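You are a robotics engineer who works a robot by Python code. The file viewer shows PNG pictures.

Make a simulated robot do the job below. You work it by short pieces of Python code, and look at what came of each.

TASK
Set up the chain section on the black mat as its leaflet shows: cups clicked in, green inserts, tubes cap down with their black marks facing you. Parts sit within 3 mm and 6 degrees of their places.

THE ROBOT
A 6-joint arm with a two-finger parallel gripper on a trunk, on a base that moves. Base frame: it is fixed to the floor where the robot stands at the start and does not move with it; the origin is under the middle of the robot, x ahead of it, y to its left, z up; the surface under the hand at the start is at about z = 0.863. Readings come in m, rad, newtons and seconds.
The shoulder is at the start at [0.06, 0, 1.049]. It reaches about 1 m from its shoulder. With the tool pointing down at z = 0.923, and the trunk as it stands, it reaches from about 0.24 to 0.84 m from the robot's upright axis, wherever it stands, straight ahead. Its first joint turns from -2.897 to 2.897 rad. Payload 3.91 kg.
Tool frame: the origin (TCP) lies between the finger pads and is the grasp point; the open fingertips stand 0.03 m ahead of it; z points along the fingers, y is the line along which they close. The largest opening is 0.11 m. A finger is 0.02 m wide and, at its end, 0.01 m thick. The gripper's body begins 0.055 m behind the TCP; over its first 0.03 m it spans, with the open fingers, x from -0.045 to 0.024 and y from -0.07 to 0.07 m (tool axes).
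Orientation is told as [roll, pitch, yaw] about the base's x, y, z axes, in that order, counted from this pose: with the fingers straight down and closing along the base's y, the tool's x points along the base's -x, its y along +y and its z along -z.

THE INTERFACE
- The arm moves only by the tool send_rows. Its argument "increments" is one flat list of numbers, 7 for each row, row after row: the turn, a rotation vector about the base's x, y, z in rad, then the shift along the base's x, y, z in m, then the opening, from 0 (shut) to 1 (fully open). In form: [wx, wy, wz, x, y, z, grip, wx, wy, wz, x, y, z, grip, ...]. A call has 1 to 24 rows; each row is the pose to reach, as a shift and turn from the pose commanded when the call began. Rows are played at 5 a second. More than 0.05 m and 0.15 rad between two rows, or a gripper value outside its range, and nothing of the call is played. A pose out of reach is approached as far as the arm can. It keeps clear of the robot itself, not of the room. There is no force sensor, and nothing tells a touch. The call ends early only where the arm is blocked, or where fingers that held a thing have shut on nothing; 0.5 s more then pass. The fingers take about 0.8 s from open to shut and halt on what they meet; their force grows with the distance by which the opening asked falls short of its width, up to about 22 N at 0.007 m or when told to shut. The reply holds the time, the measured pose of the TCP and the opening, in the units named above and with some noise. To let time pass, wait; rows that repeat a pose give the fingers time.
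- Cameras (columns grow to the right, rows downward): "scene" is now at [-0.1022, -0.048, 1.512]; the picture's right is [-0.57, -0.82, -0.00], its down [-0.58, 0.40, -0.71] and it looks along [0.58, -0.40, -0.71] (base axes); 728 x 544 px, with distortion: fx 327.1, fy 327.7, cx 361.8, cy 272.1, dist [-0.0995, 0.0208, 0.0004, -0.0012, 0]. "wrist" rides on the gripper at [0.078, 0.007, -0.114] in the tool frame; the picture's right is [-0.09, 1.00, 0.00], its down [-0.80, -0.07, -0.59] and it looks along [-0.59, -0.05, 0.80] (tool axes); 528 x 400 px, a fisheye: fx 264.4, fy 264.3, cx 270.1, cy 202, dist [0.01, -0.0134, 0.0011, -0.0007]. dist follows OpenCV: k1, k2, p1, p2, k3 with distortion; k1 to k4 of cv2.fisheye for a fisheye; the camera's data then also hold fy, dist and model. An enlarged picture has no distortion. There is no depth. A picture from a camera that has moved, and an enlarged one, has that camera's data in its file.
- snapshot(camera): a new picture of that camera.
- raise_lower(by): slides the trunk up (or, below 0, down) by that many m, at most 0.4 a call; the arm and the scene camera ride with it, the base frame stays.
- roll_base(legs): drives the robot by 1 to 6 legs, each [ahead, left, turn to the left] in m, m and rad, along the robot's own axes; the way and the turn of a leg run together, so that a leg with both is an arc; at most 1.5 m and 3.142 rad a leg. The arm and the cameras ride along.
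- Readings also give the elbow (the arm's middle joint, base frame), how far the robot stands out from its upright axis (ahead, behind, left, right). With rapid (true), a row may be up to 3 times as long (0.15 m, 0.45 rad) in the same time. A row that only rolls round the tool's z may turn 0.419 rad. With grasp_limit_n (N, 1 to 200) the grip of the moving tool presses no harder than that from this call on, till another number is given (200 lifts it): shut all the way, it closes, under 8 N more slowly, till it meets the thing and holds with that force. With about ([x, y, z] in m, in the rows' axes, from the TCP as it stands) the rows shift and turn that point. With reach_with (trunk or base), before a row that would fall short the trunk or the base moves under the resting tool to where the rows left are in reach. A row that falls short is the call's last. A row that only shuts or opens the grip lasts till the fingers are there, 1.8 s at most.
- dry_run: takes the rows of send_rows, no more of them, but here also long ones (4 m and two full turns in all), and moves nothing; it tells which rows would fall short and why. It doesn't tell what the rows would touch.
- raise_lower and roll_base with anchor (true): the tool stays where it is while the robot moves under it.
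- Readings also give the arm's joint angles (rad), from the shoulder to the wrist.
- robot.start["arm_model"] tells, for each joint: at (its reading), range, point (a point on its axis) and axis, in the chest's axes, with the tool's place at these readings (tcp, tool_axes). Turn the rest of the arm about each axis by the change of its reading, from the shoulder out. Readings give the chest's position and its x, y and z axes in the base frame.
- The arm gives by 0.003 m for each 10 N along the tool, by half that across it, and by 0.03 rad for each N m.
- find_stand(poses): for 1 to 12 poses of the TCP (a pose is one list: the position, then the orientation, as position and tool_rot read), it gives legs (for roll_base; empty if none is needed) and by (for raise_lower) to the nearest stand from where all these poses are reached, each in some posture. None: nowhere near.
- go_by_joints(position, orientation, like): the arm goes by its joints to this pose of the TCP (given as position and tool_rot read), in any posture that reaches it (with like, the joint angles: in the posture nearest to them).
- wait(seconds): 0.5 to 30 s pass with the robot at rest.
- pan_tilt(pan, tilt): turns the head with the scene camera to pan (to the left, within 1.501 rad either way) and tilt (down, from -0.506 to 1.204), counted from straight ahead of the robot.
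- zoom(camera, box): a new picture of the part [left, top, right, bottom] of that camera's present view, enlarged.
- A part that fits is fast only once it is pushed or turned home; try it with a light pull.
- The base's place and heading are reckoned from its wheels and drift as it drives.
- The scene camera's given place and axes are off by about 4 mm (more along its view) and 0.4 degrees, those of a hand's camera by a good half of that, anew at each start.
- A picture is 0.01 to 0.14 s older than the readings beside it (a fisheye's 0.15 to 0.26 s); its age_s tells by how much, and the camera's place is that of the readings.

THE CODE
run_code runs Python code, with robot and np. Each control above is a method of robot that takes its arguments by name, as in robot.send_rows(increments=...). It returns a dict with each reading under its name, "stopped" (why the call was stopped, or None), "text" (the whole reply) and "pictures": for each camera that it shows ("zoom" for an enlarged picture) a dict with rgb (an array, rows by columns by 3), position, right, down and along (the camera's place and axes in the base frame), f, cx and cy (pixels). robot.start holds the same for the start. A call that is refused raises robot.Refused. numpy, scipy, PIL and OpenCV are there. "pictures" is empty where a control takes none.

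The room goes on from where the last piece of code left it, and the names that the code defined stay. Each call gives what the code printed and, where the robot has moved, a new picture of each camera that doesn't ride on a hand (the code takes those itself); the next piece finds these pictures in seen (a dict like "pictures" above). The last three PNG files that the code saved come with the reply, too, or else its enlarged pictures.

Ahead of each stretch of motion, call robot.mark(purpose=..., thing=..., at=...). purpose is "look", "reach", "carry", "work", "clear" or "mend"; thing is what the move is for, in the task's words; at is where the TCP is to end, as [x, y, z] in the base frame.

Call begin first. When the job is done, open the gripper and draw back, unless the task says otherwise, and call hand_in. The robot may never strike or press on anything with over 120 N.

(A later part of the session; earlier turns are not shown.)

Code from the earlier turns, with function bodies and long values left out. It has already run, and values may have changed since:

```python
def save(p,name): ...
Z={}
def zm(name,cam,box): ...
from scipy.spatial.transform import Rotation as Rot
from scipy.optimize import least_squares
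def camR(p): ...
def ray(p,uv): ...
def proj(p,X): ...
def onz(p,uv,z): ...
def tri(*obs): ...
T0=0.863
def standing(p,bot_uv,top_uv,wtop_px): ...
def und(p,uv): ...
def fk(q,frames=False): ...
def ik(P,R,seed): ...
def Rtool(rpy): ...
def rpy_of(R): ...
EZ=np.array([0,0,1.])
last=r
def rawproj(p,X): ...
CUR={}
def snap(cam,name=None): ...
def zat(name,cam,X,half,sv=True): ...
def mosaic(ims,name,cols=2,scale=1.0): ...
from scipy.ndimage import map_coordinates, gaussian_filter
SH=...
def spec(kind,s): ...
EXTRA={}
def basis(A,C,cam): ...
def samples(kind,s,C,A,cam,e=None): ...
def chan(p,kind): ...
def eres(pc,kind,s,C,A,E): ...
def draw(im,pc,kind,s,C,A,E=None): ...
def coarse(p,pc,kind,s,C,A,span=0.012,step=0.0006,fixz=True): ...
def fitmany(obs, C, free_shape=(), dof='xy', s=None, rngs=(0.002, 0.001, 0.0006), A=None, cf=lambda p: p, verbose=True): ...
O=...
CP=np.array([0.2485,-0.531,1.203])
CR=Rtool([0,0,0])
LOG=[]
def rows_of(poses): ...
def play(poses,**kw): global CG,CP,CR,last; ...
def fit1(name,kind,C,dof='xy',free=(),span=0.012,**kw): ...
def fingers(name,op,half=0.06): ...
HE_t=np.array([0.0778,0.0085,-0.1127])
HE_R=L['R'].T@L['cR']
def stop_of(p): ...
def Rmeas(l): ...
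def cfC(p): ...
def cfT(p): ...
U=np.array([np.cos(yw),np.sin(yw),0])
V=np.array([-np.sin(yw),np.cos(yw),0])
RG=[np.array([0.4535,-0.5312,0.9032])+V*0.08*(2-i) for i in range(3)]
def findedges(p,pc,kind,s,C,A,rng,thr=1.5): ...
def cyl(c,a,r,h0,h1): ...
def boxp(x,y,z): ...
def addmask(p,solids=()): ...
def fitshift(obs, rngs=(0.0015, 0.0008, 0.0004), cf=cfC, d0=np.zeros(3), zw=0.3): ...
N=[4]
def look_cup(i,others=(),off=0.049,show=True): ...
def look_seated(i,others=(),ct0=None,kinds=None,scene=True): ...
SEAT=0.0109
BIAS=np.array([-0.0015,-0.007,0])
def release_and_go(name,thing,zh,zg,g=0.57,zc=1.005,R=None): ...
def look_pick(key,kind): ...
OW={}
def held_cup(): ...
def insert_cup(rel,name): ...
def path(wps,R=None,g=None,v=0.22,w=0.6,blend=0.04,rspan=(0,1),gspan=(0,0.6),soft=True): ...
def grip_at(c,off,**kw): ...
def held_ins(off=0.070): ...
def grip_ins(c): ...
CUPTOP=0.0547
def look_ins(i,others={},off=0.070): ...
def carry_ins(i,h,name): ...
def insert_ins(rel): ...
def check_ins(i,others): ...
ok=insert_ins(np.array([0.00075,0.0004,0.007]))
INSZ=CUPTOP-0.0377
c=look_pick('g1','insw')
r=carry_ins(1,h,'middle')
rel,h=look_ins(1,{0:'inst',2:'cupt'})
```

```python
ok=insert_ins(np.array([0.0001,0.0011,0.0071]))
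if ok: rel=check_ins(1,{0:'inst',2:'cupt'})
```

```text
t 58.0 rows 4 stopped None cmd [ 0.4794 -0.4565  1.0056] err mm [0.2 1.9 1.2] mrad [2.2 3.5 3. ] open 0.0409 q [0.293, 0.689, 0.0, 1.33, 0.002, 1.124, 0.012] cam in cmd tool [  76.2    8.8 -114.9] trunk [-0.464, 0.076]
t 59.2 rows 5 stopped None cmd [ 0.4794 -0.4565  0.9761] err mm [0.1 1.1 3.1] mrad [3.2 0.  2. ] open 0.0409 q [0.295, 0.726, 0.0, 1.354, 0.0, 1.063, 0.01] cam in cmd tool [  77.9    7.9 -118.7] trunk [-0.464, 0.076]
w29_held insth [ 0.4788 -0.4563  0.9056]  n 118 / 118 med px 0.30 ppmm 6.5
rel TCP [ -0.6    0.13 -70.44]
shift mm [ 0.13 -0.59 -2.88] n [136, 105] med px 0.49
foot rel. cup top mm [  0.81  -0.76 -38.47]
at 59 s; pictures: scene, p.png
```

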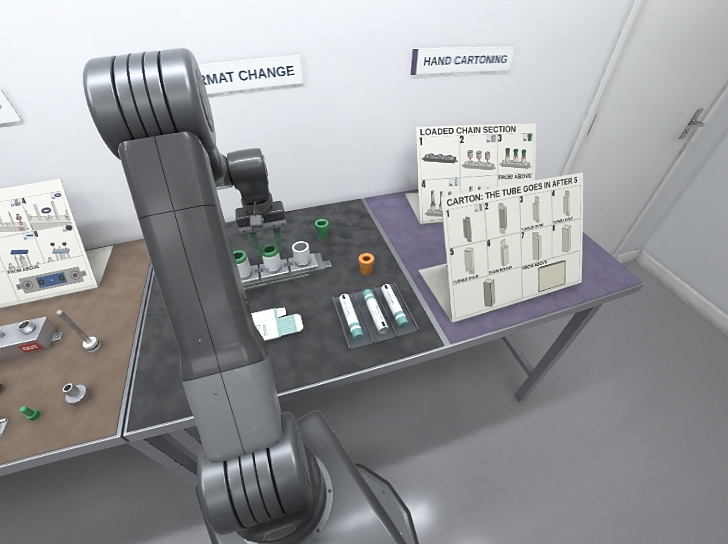

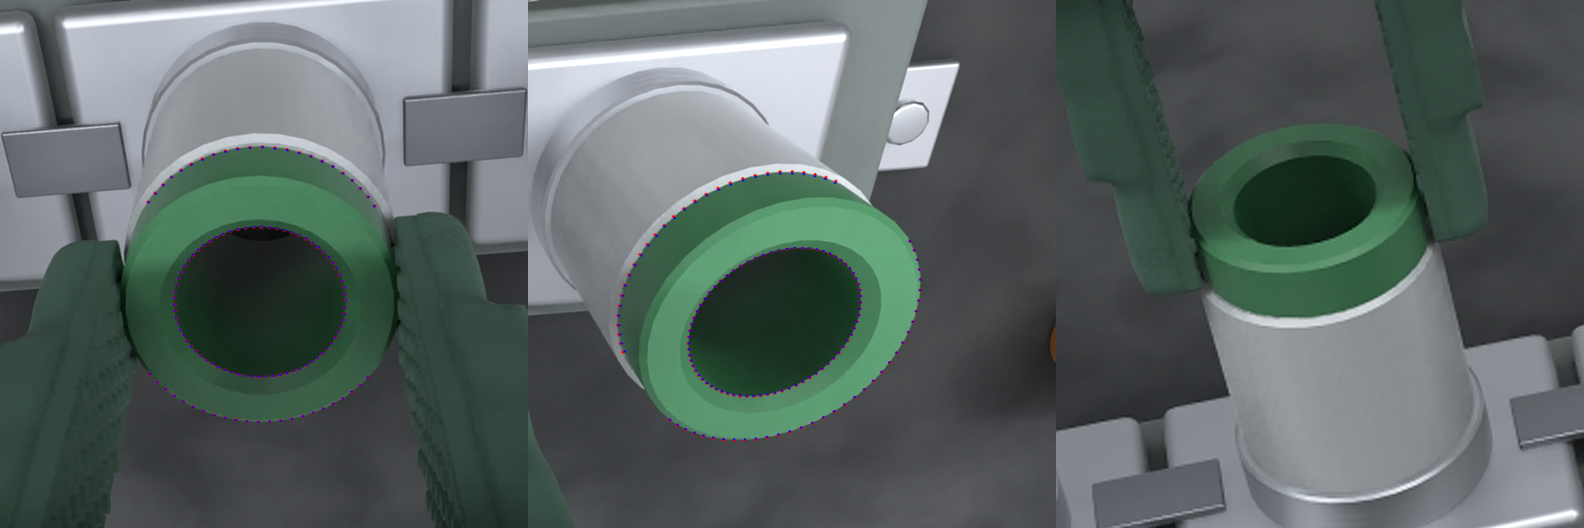

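```python
O['g2']=np.array([0.555,-0.6525,T0])-BIAS
r=release_and_go('middle green insert',('g2','green insert (right one)'),0.963,0.933,zc=1.02)
c=look_pick('g2','insw')
assert np.linalg.norm((c-CP)[:2])<0.006 and abs(c[2]-T0)<0.004
c[2]=np.clip(c[2],0.8615,0.864)
r=grip_ins(c); h=held_ins()
assert 0.039<r['opening']<0.043 and not r['stopped'] and np.linalg.norm(h[1][:2])<0.02
r=carry_ins(2,h,'right')
rel,h=look_ins(2,{1:'inst'})
```

```text
t 60.0 rows 1 stopped None cmd [ 0.4794 -0.4565  0.9761] err mm [-0.9  1.1  1.1] mrad [3.8 2.  2. ] open 0.063 q [0.295, 0.728, 0.0, 1.358, 0.002, 1.058, 0.012] cam in cmd tool [  76.8    7.7 -113.9] trunk [-0.464, 0.076]
t 62.4 rows 10 stopped None cmd [ 0.555  -0.6525  0.963 ] err mm [-0.4  1.  -1. ] mrad [3.8 2.  2. ] open 0.063 q [0.536, 1.098, 0.0, 0.674, 0.0, 1.372, -0.23] cam in cmd tool [  77.3    7.3 -114. ] trunk [-0.464, 0.076]
w30_g2 insw [ 0.5556 -0.6514  0.8632]  n 159 / 159 med px 0.24 ppmm 6.4
offset from hand mm [  0.6   1.1 -99.8]
t 64.5 rows 5 stopped None cmd [ 0.5556 -0.6514  0.9332] err mm [-0.2  1.4 -0.3] mrad [ 1.  -0.3  2. ] open 0.0398 q [0.532, 1.124, 0.0, 0.707, 0.0, 1.309, -0.227] cam in cmd tool [  77.8    8.4 -114.5] trunk [-0.464, 0.076]
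w31_held insh [ 0.5559 -0.6517  0.8621] [-0.0027  0.0042  1.    ] n 137 / 141 med px 0.12 ppmm 6.3
insert base rel TCP [  0.3   -0.35 -71.07]
t 66.8 rows 10 stopped None cmd [ 0.4538 -0.5311  1.0256] err mm [-1.6  3.2 -0.4] mrad [ 2.9 -0.9  2. ] open 0.0398 q [0.438, 0.686, 0.0, 1.272, 0.0, 1.182, -0.131] cam in cmd tool [  78.2    8.5 -114.1] trunk [-0.464, 0.076]
w32_held insh [ 0.4542 -0.5313  0.9546] [-0.0041  0.0044  1.    ] n 141 / 141 med px 0.18 ppmm 6.3
insert base rel TCP [  0.37  -0.29 -70.92]
shift mm [-0.28 -2.42  0.62] n [23, 53] med px 0.78
shift mm [-0.6  -2.06  2.05] n [23] med px 0.40
shift mm [-0.26 -2.37  0.62] n [23] med px 0.57
insert in tool [-0.39 -0.31 70.92] foot rel. cup top mm [0.92 2.24 7.03]
at 67 s; pictures: scene, m.png
```

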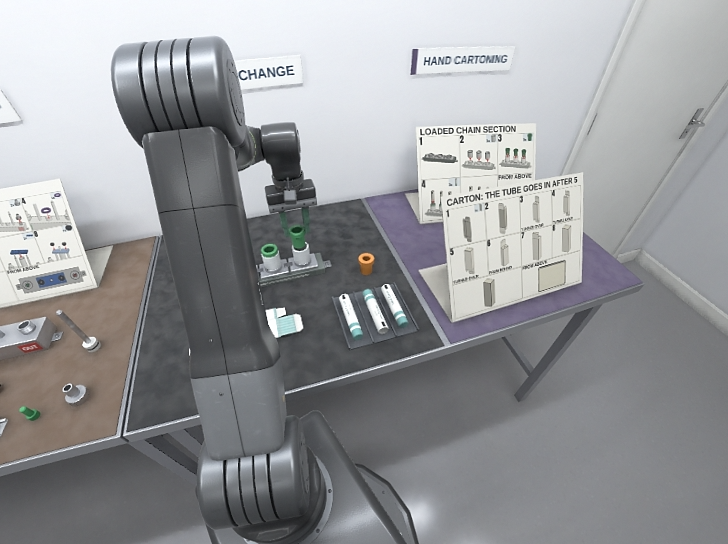

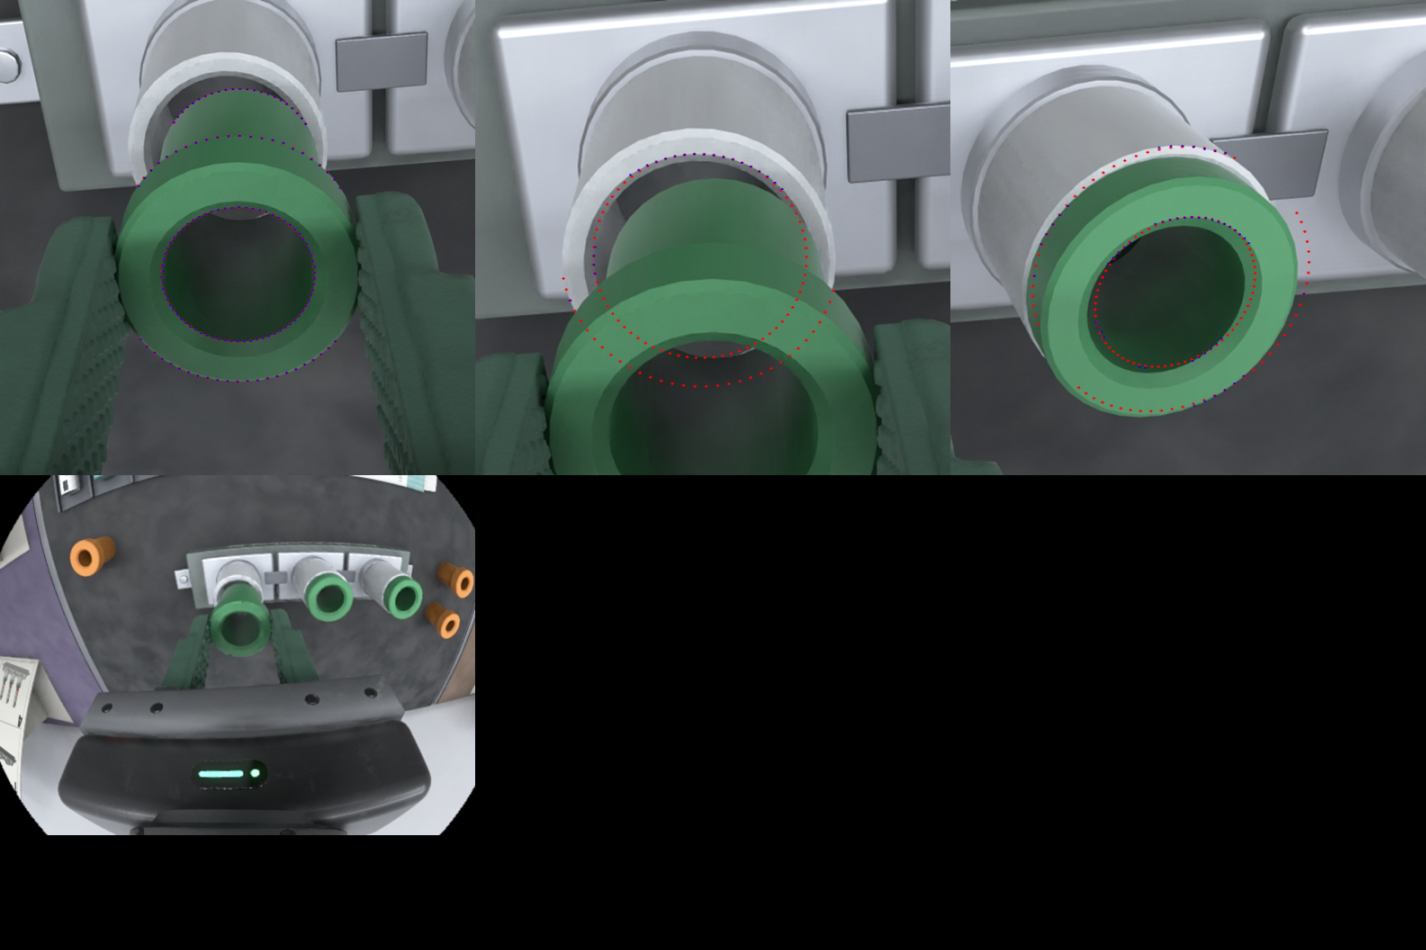

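```python
obs=[(Z['w32_r2'],'cupt',RG[2]-SEAT*EZ),(Z['w32_r1'],'inst',RG[1]+(INSZ-SEAT)*EZ)]
d0=coarse(obs[1][0],cfC(obs[1][0]),'inst',SH,obs[1][2],EZ,span=0.008)-obs[1][2]; print(d0)
d,ims=fitshift(obs,d0=d0,rngs=(0.0012,0.0008,0.0004)); fitshift(obs[1:],d0=d0); fitshift(obs[:1],d0=d,rngs=(0.0008,0.0004))
d1,im1=fitshift(obs[:1],d0=d,rngs=(0.0008,0.0004),zw=np.array([0.3,0.3,30]))
rel=h[0]-(RG[2]+d1+(CUPTOP-SEAT)*EZ); print(rel*1000); mosaic(im1+ims[1:],'m.png')
```

```text
[ 0.001  -0.0038  0.    ]
shift mm [ 1.73 -3.5  -1.66] n [13, 136] med px 0.27
shift mm [ 1.69 -3.53 -1.56] n [136] med px 0.30
shift mm [ 1.48 -3.36 -2.16] n [28] med px 0.08
shift mm [ 1.35 -3.26 -1.66] n [28] med px 0.17
[-0.6868  3.1212  9.3064]
at 67 s; pictures: m.png
```

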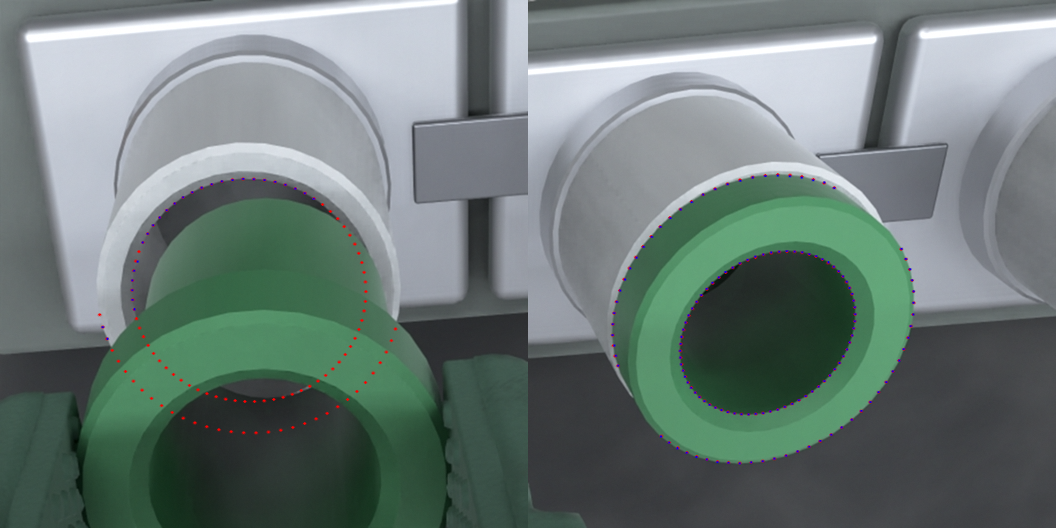

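```python
def look_ins(i,others={},off=0.070):
    h=held_ins(off); n=f'w{N[0]}'
    Rm=Rmeas(LOG[-1]); ct=Rm.T@(h[0]-CP); at=Rm.T@h[1]
    obs=[]
    for k,kd in [(i,'cupt')]+list(others.items()):
        p=zat(n+f'_r{k}','wrist',RG[k]+0.042*EZ,0.036,False); addmask(p,[cyl(ct,at,0.0213,0.038,0.05),cyl(ct,at,0.0167,0,0.04)])
        obs.append((p,kd,RG[k]-SEAT*EZ+(0 if kd=='cupt' else INSZ)*EZ))
    d0=coarse(obs[1][0],cfC(obs[1][0]),obs[1][1],SH,obs[1][2]-0.001*EZ,EZ,span=0.008)-obs[1][2]
    d0,_=fitshift(obs[1:2],d0=d0)
    d,ims=fitshift(obs,d0=d0)
    d1,_=fitshift(obs[:1],d0=d,rngs=(0.0008,0.0004),zw=np.array([0.3,0.3,30]))
    rel=h[0]-(RG[i]+d1+(CUPTOP-SEAT)*EZ); print('insert in tool',(ct*1000).round(2),'foot rel. cup top mm',(rel*1000).round(2))
    mosaic([h[3]]+ims,'m.png',3,0.9)
    return rel,h
t=CP-[rel[0],rel[1],0]
r=play([(t-0.003*EZ+0.3*np.r_[rel[:2],0],CR,0.0),(t-0.005*EZ,CR,0.0),(t-0.0055*EZ,CR,0.0)])
rel,h=look_ins(2,{1:'inst'})
```

```text
t 67.5 rows 3 stopped None cmd [ 0.4545 -0.5342  1.0201] err mm [-0.8  1.  -0.2] mrad [ 2.9 -0.9  2. ] open 0.0398 q [0.443, 0.698, 0.0, 1.267, 0.002, 1.175, -0.138] cam in cmd tool [  76.9    8.6 -114.7] trunk [-0.464, 0.076]
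w33_held insh [ 0.4548 -0.5344  0.949 ] [-0.0035  0.003   1.    ] n 140 / 141 med px 0.18 ppmm 6.3
insert base rel TCP [  0.32  -0.26 -71.09]
shift mm [ 1.23 -1.96 -2.39] n [136] med px 0.18
shift mm [ 1.2  -1.96 -2.36] n [27, 136] med px 0.28
shift mm [ 0.94 -1.76 -2.36] n [30] med px 0.05
insert in tool [-0.37 -0.35 71.09] foot rel. cup top mm [ 0.36 -1.47  4.33]
at 68 s; pictures: scene, m.png
```

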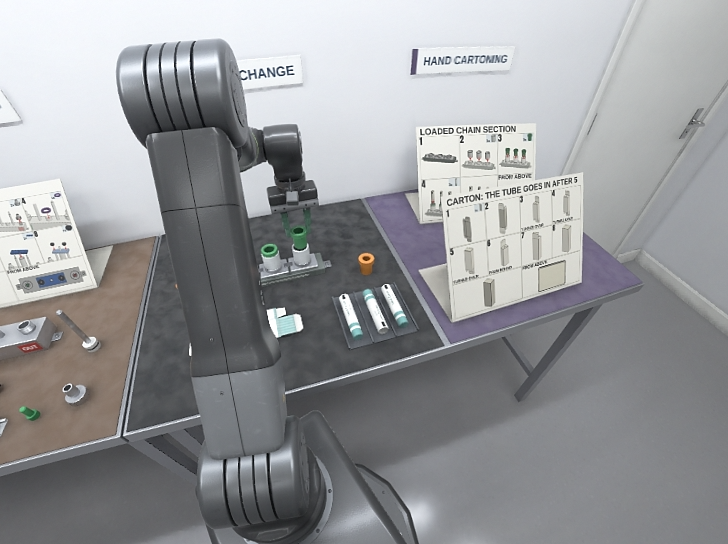

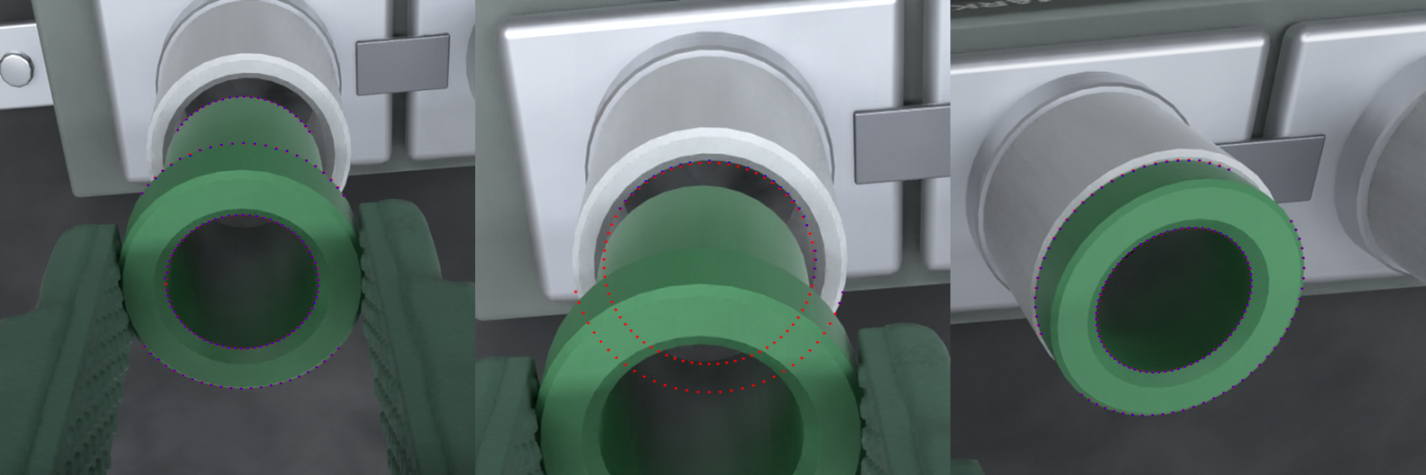

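```python
ok=insert_ins(np.array([0.0003,-0.0012,0.004]))
if ok: rel=check_ins(2,{1:'inst'})
```

```text
t 68.6 rows 4 stopped None cmd [ 0.4542 -0.533   1.0041] err mm [-0.1  0.2  0.3] mrad [6.3 0.1 2. ] open 0.0398 q [0.445, 0.717, 0.0, 1.285, 0.005, 1.141, -0.14] cam in cmd tool [  78.7    6.6 -115. ] trunk [-0.464, 0.076]
t 69.7 rows 5 stopped None cmd [ 0.4542 -0.533   0.9746] err mm [-1.2  2.6  5.3] mrad [1.3 0.7 3. ] open 0.0398 q [0.443, 0.75, 0.0, 1.307, 0.002, 1.084, -0.14] cam in cmd tool [  76.6    6.2 -120. ] trunk [-0.464, 0.076]
w34_held insth [ 0.4546 -0.5332  0.9031]  n 117 / 118 med px 0.32 ppmm 6.5
rel TCP [  0.43  -0.2  -71.49]
shift mm [ 1.94 -1.3  -6.53] n [136] med px 0.22
foot rel. cup top mm [ -0.83  -0.67 -37.39]
at 70 s; pictures: scene, p.png
```

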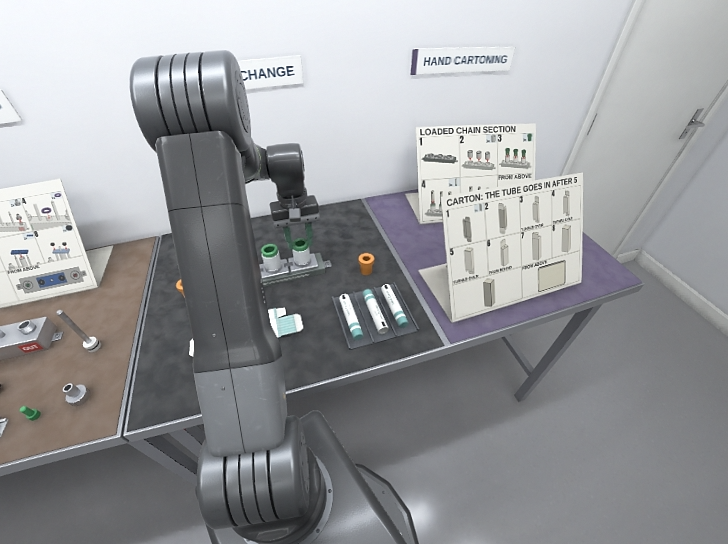

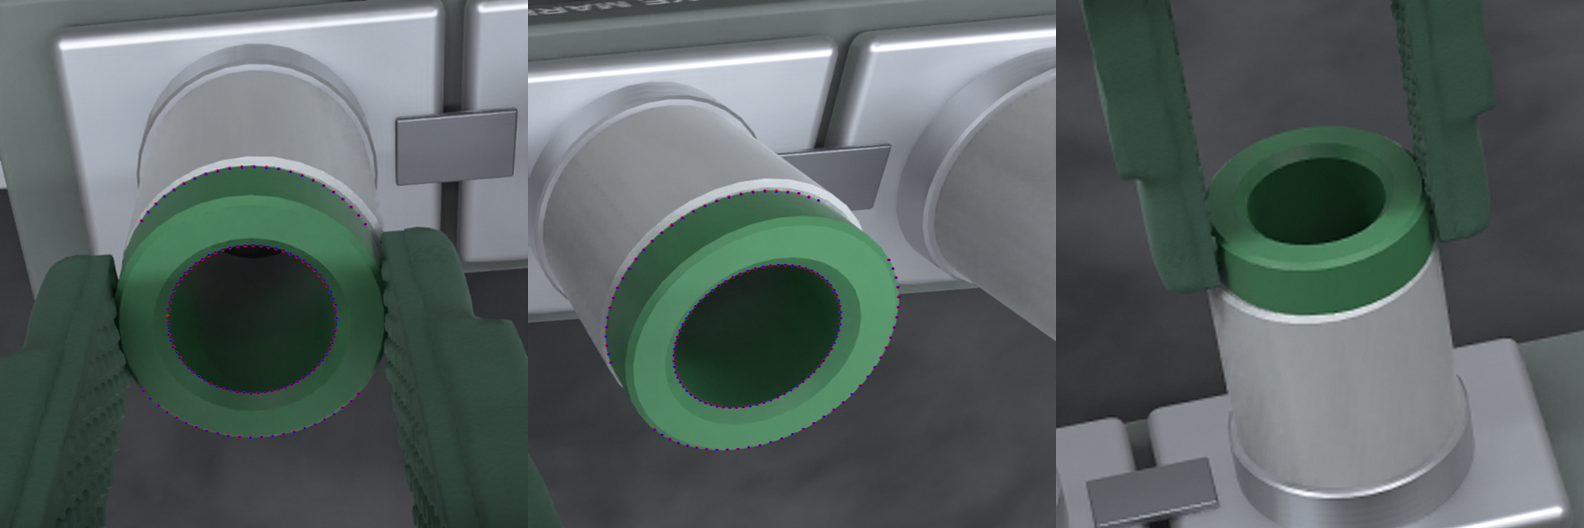

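```python
snap('scene')
TB={1:(np.array([0.1735,-0.520,0.8785]),np.array([0.293,-0.556,0.8785])),2:(np.array([0.2715,-0.614,0.8785]),np.array([0.1548,-0.578,0.8785])),3:(np.array([0.1397,-0.627,0.8785]),np.array([0.2595,-0.664,0.8785]))}
a=zat('s34_near','scene',[0.158,-0.572,0.873],0.052,False); b=zat('s34_far','scene',[0.272,-0.61,0.875],0.055,False)
mosaic([a['rgb']],'a.png',1,2);mosaic([b['rgb']],'b.png',1,2); mosaic([Z['w1_tubes']['rgb']],'c.png',1,2)
```

```text
at 70 s; pictures: a.png, b.png, c.png
```

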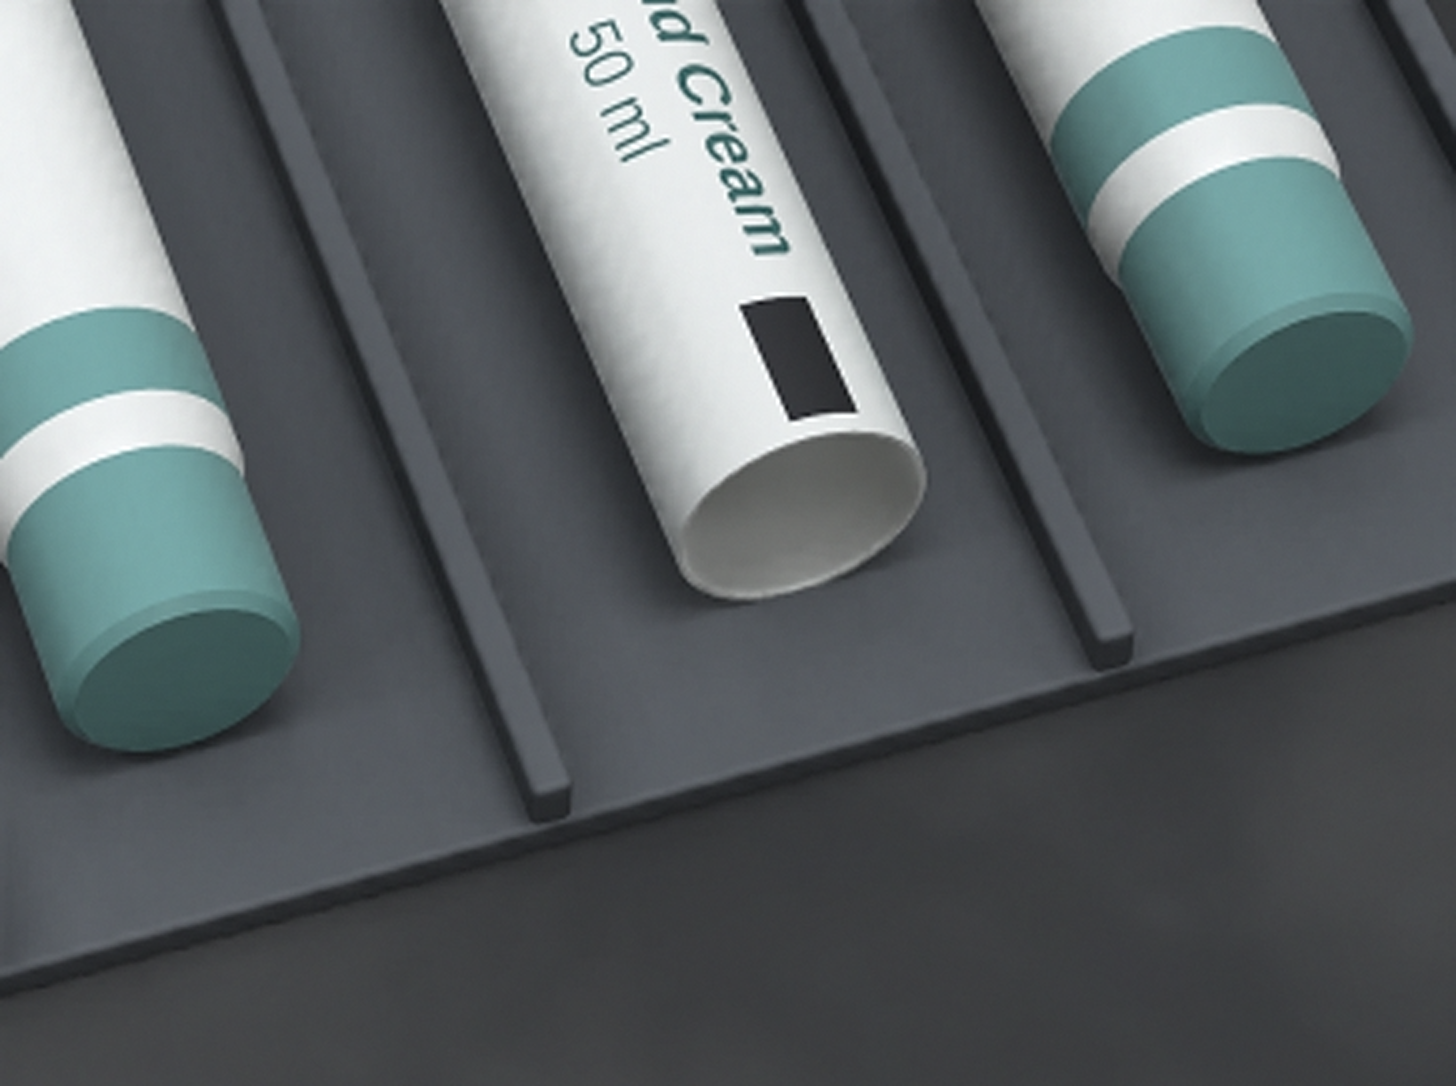

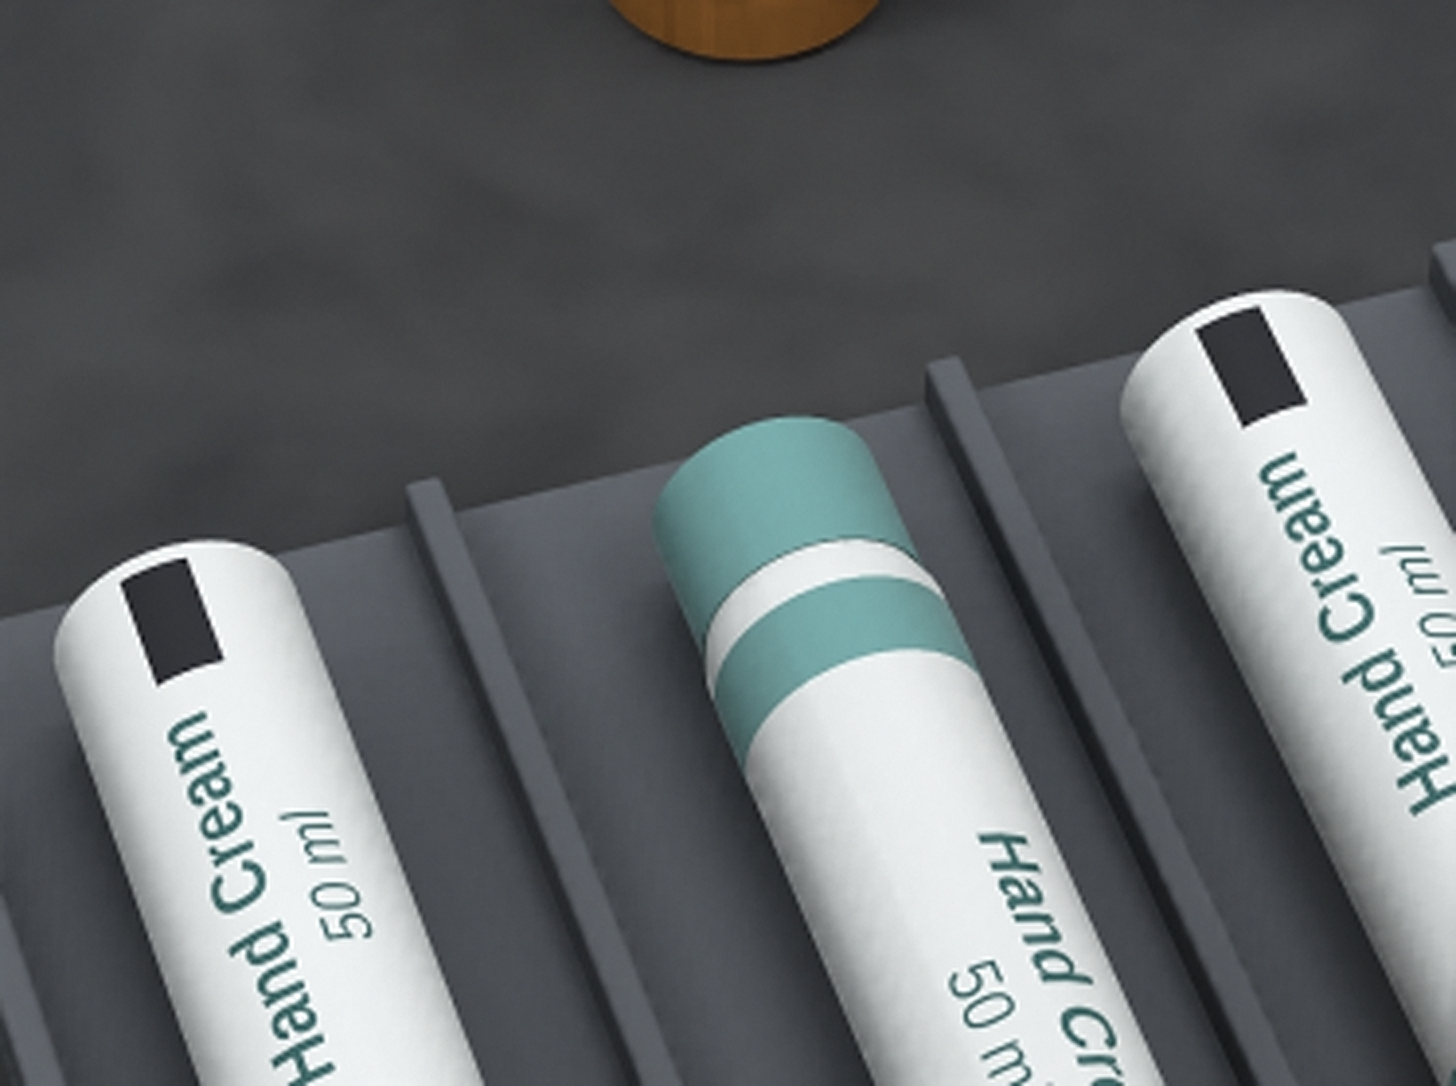

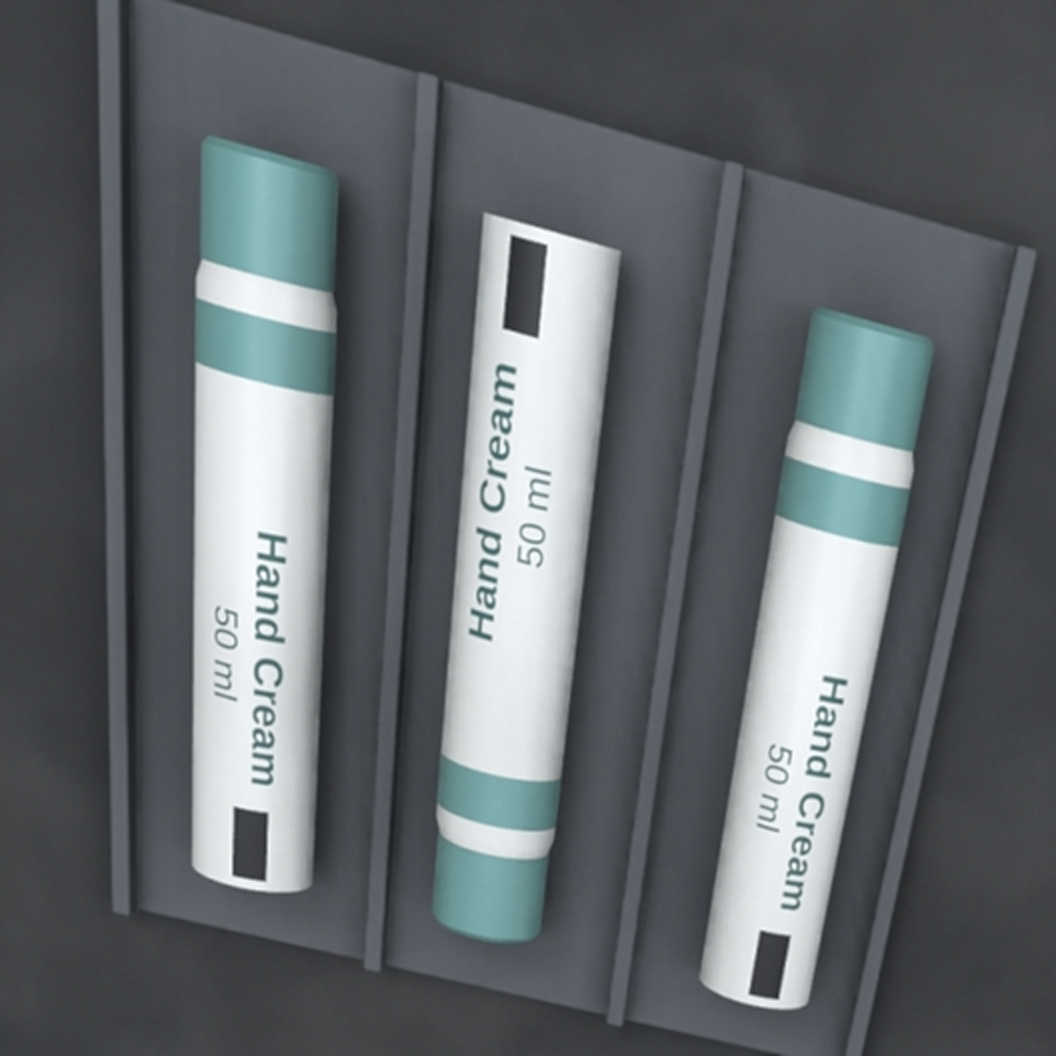

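```python
def samples(kind,s,C,A,cam,e=None):
    A=A/np.linalg.norm(A); e1,e2,D=basis(A,C,cam)
    X=[];Tn=[];Nr=[];pol=[]
    for n,t,r_,h,ang,pl in spec(kind,s):
        if t in 'cb':
            a=np.radians(np.arange(ang[0],ang[1]+.1,5.)); rad=np.outer(np.cos(a),e1)+np.outer(np.sin(a),e2)
            X.append(C+A*h+r_*rad);Tn.append(np.cross(A,rad));Nr.append(rad if t=='c' else np.tile(A,(len(a),1)));pol+= [pl]*len(a)
        else:
            m=ang or 10
            for sg in (-1,1):
                a=sg*np.arccos(min(1,r_/D)); rad=np.cos(a)*e1+np.sin(a)*e2; hs=np.linspace(h[0],h[1],m)
                X.append(C+np.outer(hs,A)+r_*rad);Tn.append(np.tile(A,(m,1)));Nr.append(np.tile(rad,(m,1)));pol+=[pl]*m
    return np.vstack(X),np.vstack(Tn),np.vstack(Nr),np.array(pol)
SH.update(t_r=0.0125,t_rc=0.0118,t_h0=0.0015,t_h1=0.019,t_h2=0.0255,t_h3=0.0355,t_L=0.125)
EXTRA['tube']=lambda s:[('sil','l',s['t_r'],(0.04,0.12),30,-1),('silc','l',s['t_rc'],(0.004,0.016),8,-1),('b1','b',s['t_rc'],s['t_h1'],(-65,65),1),
    ('b2','b',s['t_r'],s['t_h2'],(-65,65),-1),('b3','b',s['t_r'],s['t_h3'],(-65,65),1),('end','b',s['t_r'],s['t_L'],(-65,65),-1)]
def cfW(p):  # given camera pose plus the hand-eye correction
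    M=camR(p); R=M@HE_R.T
    return dict(p,position=p['position']+R@(HE_t-np.array([0.0773,0.0066,-0.1142])))
def unwrap(p,pc,C,A,ref,hs,angs,r=None):
    r=r or SH['t_r']; e1=ref-A*(ref@A);e1/=np.linalg.norm(e1);e2=np.cross(A,e1);a=np.radians(angs)
    X=C+hs[:,None,None]*A+r*(np.cos(a)[None,:,None]*e1+np.sin(a)[None,:,None]*e2); uv=proj(pc,X)
    return map_coordinates(p['rgb'].astype(float).mean(2),[uv[...,1],uv[...,0]],order=1)
def mark_angle(p,pc,C,A,ref,hr=(0.110,0.120),win=50,c0=0):
    angs=np.arange(c0-win,c0+win+.01,0.25); I=unwrap(p,pc,C,A,ref,np.linspace(*hr,15),angs).mean(0); g=np.gradient(gaussian_filter(I,3))
    a0,a1=angs[g.argmin()],angs[g.argmax()]; return (a0+a1)/2,a1-a0
p=Z['w1_tubes'];pc=cfW(p);zt=T0+0.0155
px={1:((436,166),(378,493)),2:((244,462),(276,116)),3:((135,79),(126,437))}
C0={k:onz(pc,v[0],zt) for k,v in px.items()};A0={k:(onz(pc,v[1],zt)-C0[k]) for k,v in px.items()}
print({k:np.linalg.norm(a) for k,a in A0.items()});A0={k:a/np.linalg.norm(a) for k,a in A0.items()}
def fit_lying(p,pc,C,A,free=(),kind='tube',rngs=(0.002,0.001,0.0005),freez=False):
    s=dict(SH)
    for rg in rngs:
        E=findedges(p,pc,kind,s,C,A,rg)
        def un(x):
            s2=dict(s)
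            for i,n in enumerate(free): s2[n]=s[n]+x[4+i]*1e-3
            return s2,C+np.r_[x[:2],x[3]*freez]*1e-3,Rot.from_rotvec([0,0,x[2]*0.01]).apply(A)
        so=least_squares(lambda x:np.r_[eres(pc,kind,*un(x),E),0.05*x],np.zeros(4+len(free)),loss='cauchy',f_scale=max(0.7,rg*E['ppm']*0.3)); s,C,A=un(so.x)
    print('C',C,'uv',round(C@U,4),round(C@V,4),'yaw-yw %.4f'%np.arctan(A@V/(A@U)),'n',E['ok'].sum(),'/',len(E['ok']),'med %.2f'%np.median(np.abs(so.fun)),{n:round(float(s[n])*1000,2) for n in free})
    return C,A,s,E
im=p['rgb'].copy();TW={}
for k in (1,2,3):
    C,A,s,E=fit_lying(p,pc,C0[k],A0[k],['t_r','t_rc','t_h1','t_h3','t_L']); draw(im,pc,'tube',s,C,A,E); TW[k]=(C,A)
    print('  mark',mark_angle(p,pc,C,A,EZ))
p2=Z['s22_tubes'];im2=p2['rgb'].copy();TS={}
for k in (1,2,3):
    C=coarse(p2,p2,'tube',SH,TW[k][0],TW[k][1]);C,A,s,E=fit_lying(p2,p2,C,TW[k][1],['t_r','t_rc','t_h1','t_h3','t_L']); draw(im2,p2,'tube',s,C,A,E); TS[k]=(C,A)
    print('  mark',mark_angle(p2,p2,C,A,EZ))
mosaic([im,im2],'m.png',2,1.2)
print('rails v',[[round(onz(pc,np.array(uv)/2,T0+0.007)@V,4) for uv in r_] for r_ in [[(1026,252),(855,1050)],[(733,166),(615,1020)],[(428,76),(373,968)],[(108,2),(121,912)]]])
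q=Z['s34_near'];ppm=q['f']/((np.array([0.158,-0.572,0.868])-q['position'])@q['along'])
def height(p,uvb,uvt,zb):
    B=onz(p,uvb,zb);o,d=ray(p,uvt);t=np.dot(B[:2]-o[:2],d[:2])/np.dot(d[:2],d[:2]);return (o+t*d)[2]-zb
print('tray thickness',height(q,(400,388),(400,378),T0),'rail',height(q,(276,410),(276,395),T0+0.003))
print('cap end centre along axis',(onz(q,(92,340),zt)-TS[1][0])@TS[1][1],(onz(q,(652,190),zt)-TS[3][0])@TS[3][1])
```

```text
{1: np.float64(0.12245584000000105), 2: np.float64(0.12392690486002826), 3: np.float64(0.12412554248316324)}
C [ 0.1725 -0.5231  0.8785] uv 0.3234 -0.4458 yaw-yw -0.0020 n 103 / 184 med 0.00 {'t_r': 12.47, 't_rc': 11.75, 't_h1': 19.0, 't_h3': 35.5, 't_L': 123.34}
  mark (np.float64(-11.5), np.float64(31.5))
C [ 0.2728 -0.6191  0.8785] uv 0.4482 -0.5068 yaw-yw -0.0021 n 184 / 184 med 0.01 {'t_r': 12.47, 't_rc': 11.75, 't_h1': 19.64, 't_h3': 35.38, 't_L': 126.14}
  mark (np.float64(-11.5), np.float64(31.5))
C [ 0.1374 -0.6289  0.8785] uv 0.3222 -0.5574 yaw-yw -0.0024 n 103 / 184 med 0.01 {'t_r': 12.46, 't_rc': 11.79, 't_h1': 19.0, 't_h3': 35.5, 't_L': 124.43}
  mark (np.float64(-11.25), np.float64(31.5))
C [ 0.1705 -0.5182  0.8785] uv 0.32 -0.4418 yaw-yw 0.0090 n 184 / 184 med 0.01 {'t_r': 12.59, 't_rc': 11.96, 't_h1': 19.31, 't_h3': 35.47, 't_L': 126.64}
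  mark (np.float64(-11.125), np.float64(32.25))
C [ 0.2746 -0.6145  0.8785] uv 0.4485 -0.5018 yaw-yw 0.0097 n 183 / 184 med 0.01 {'t_r': 12.59, 't_rc': 11.88, 't_h1': 19.98, 't_h3': 35.48, 't_L': 126.93}
  mark (np.float64(-12.25), np.float64(32.5))
C [ 0.1369 -0.6257  0.8785] uv 0.3207 -0.5545 yaw-yw 0.0100 n 184 / 184 med 0.01 {'t_r': 12.59, 't_rc': 11.93, 't_h1': 19.34, 't_h3': 35.48, 't_L': 126.6}
  mark (np.float64(-11.125), np.float64(32.25))
rails v [[np.float64(-0.4202), np.float64(-0.4201)], [np.float64(-0.4762), np.float64(-0.4763)], [np.float64(-0.5321), np.float64(-0.5322)], [np.float64(-0.5882), np.float64(-0.5885)]]
tray thickness 0.0033597288610225373 rail 0.005051304546953794
cap end centre along axis 0.0011668040075939925 0.0014507869565094519
at 70 s; pictures: m.png
```

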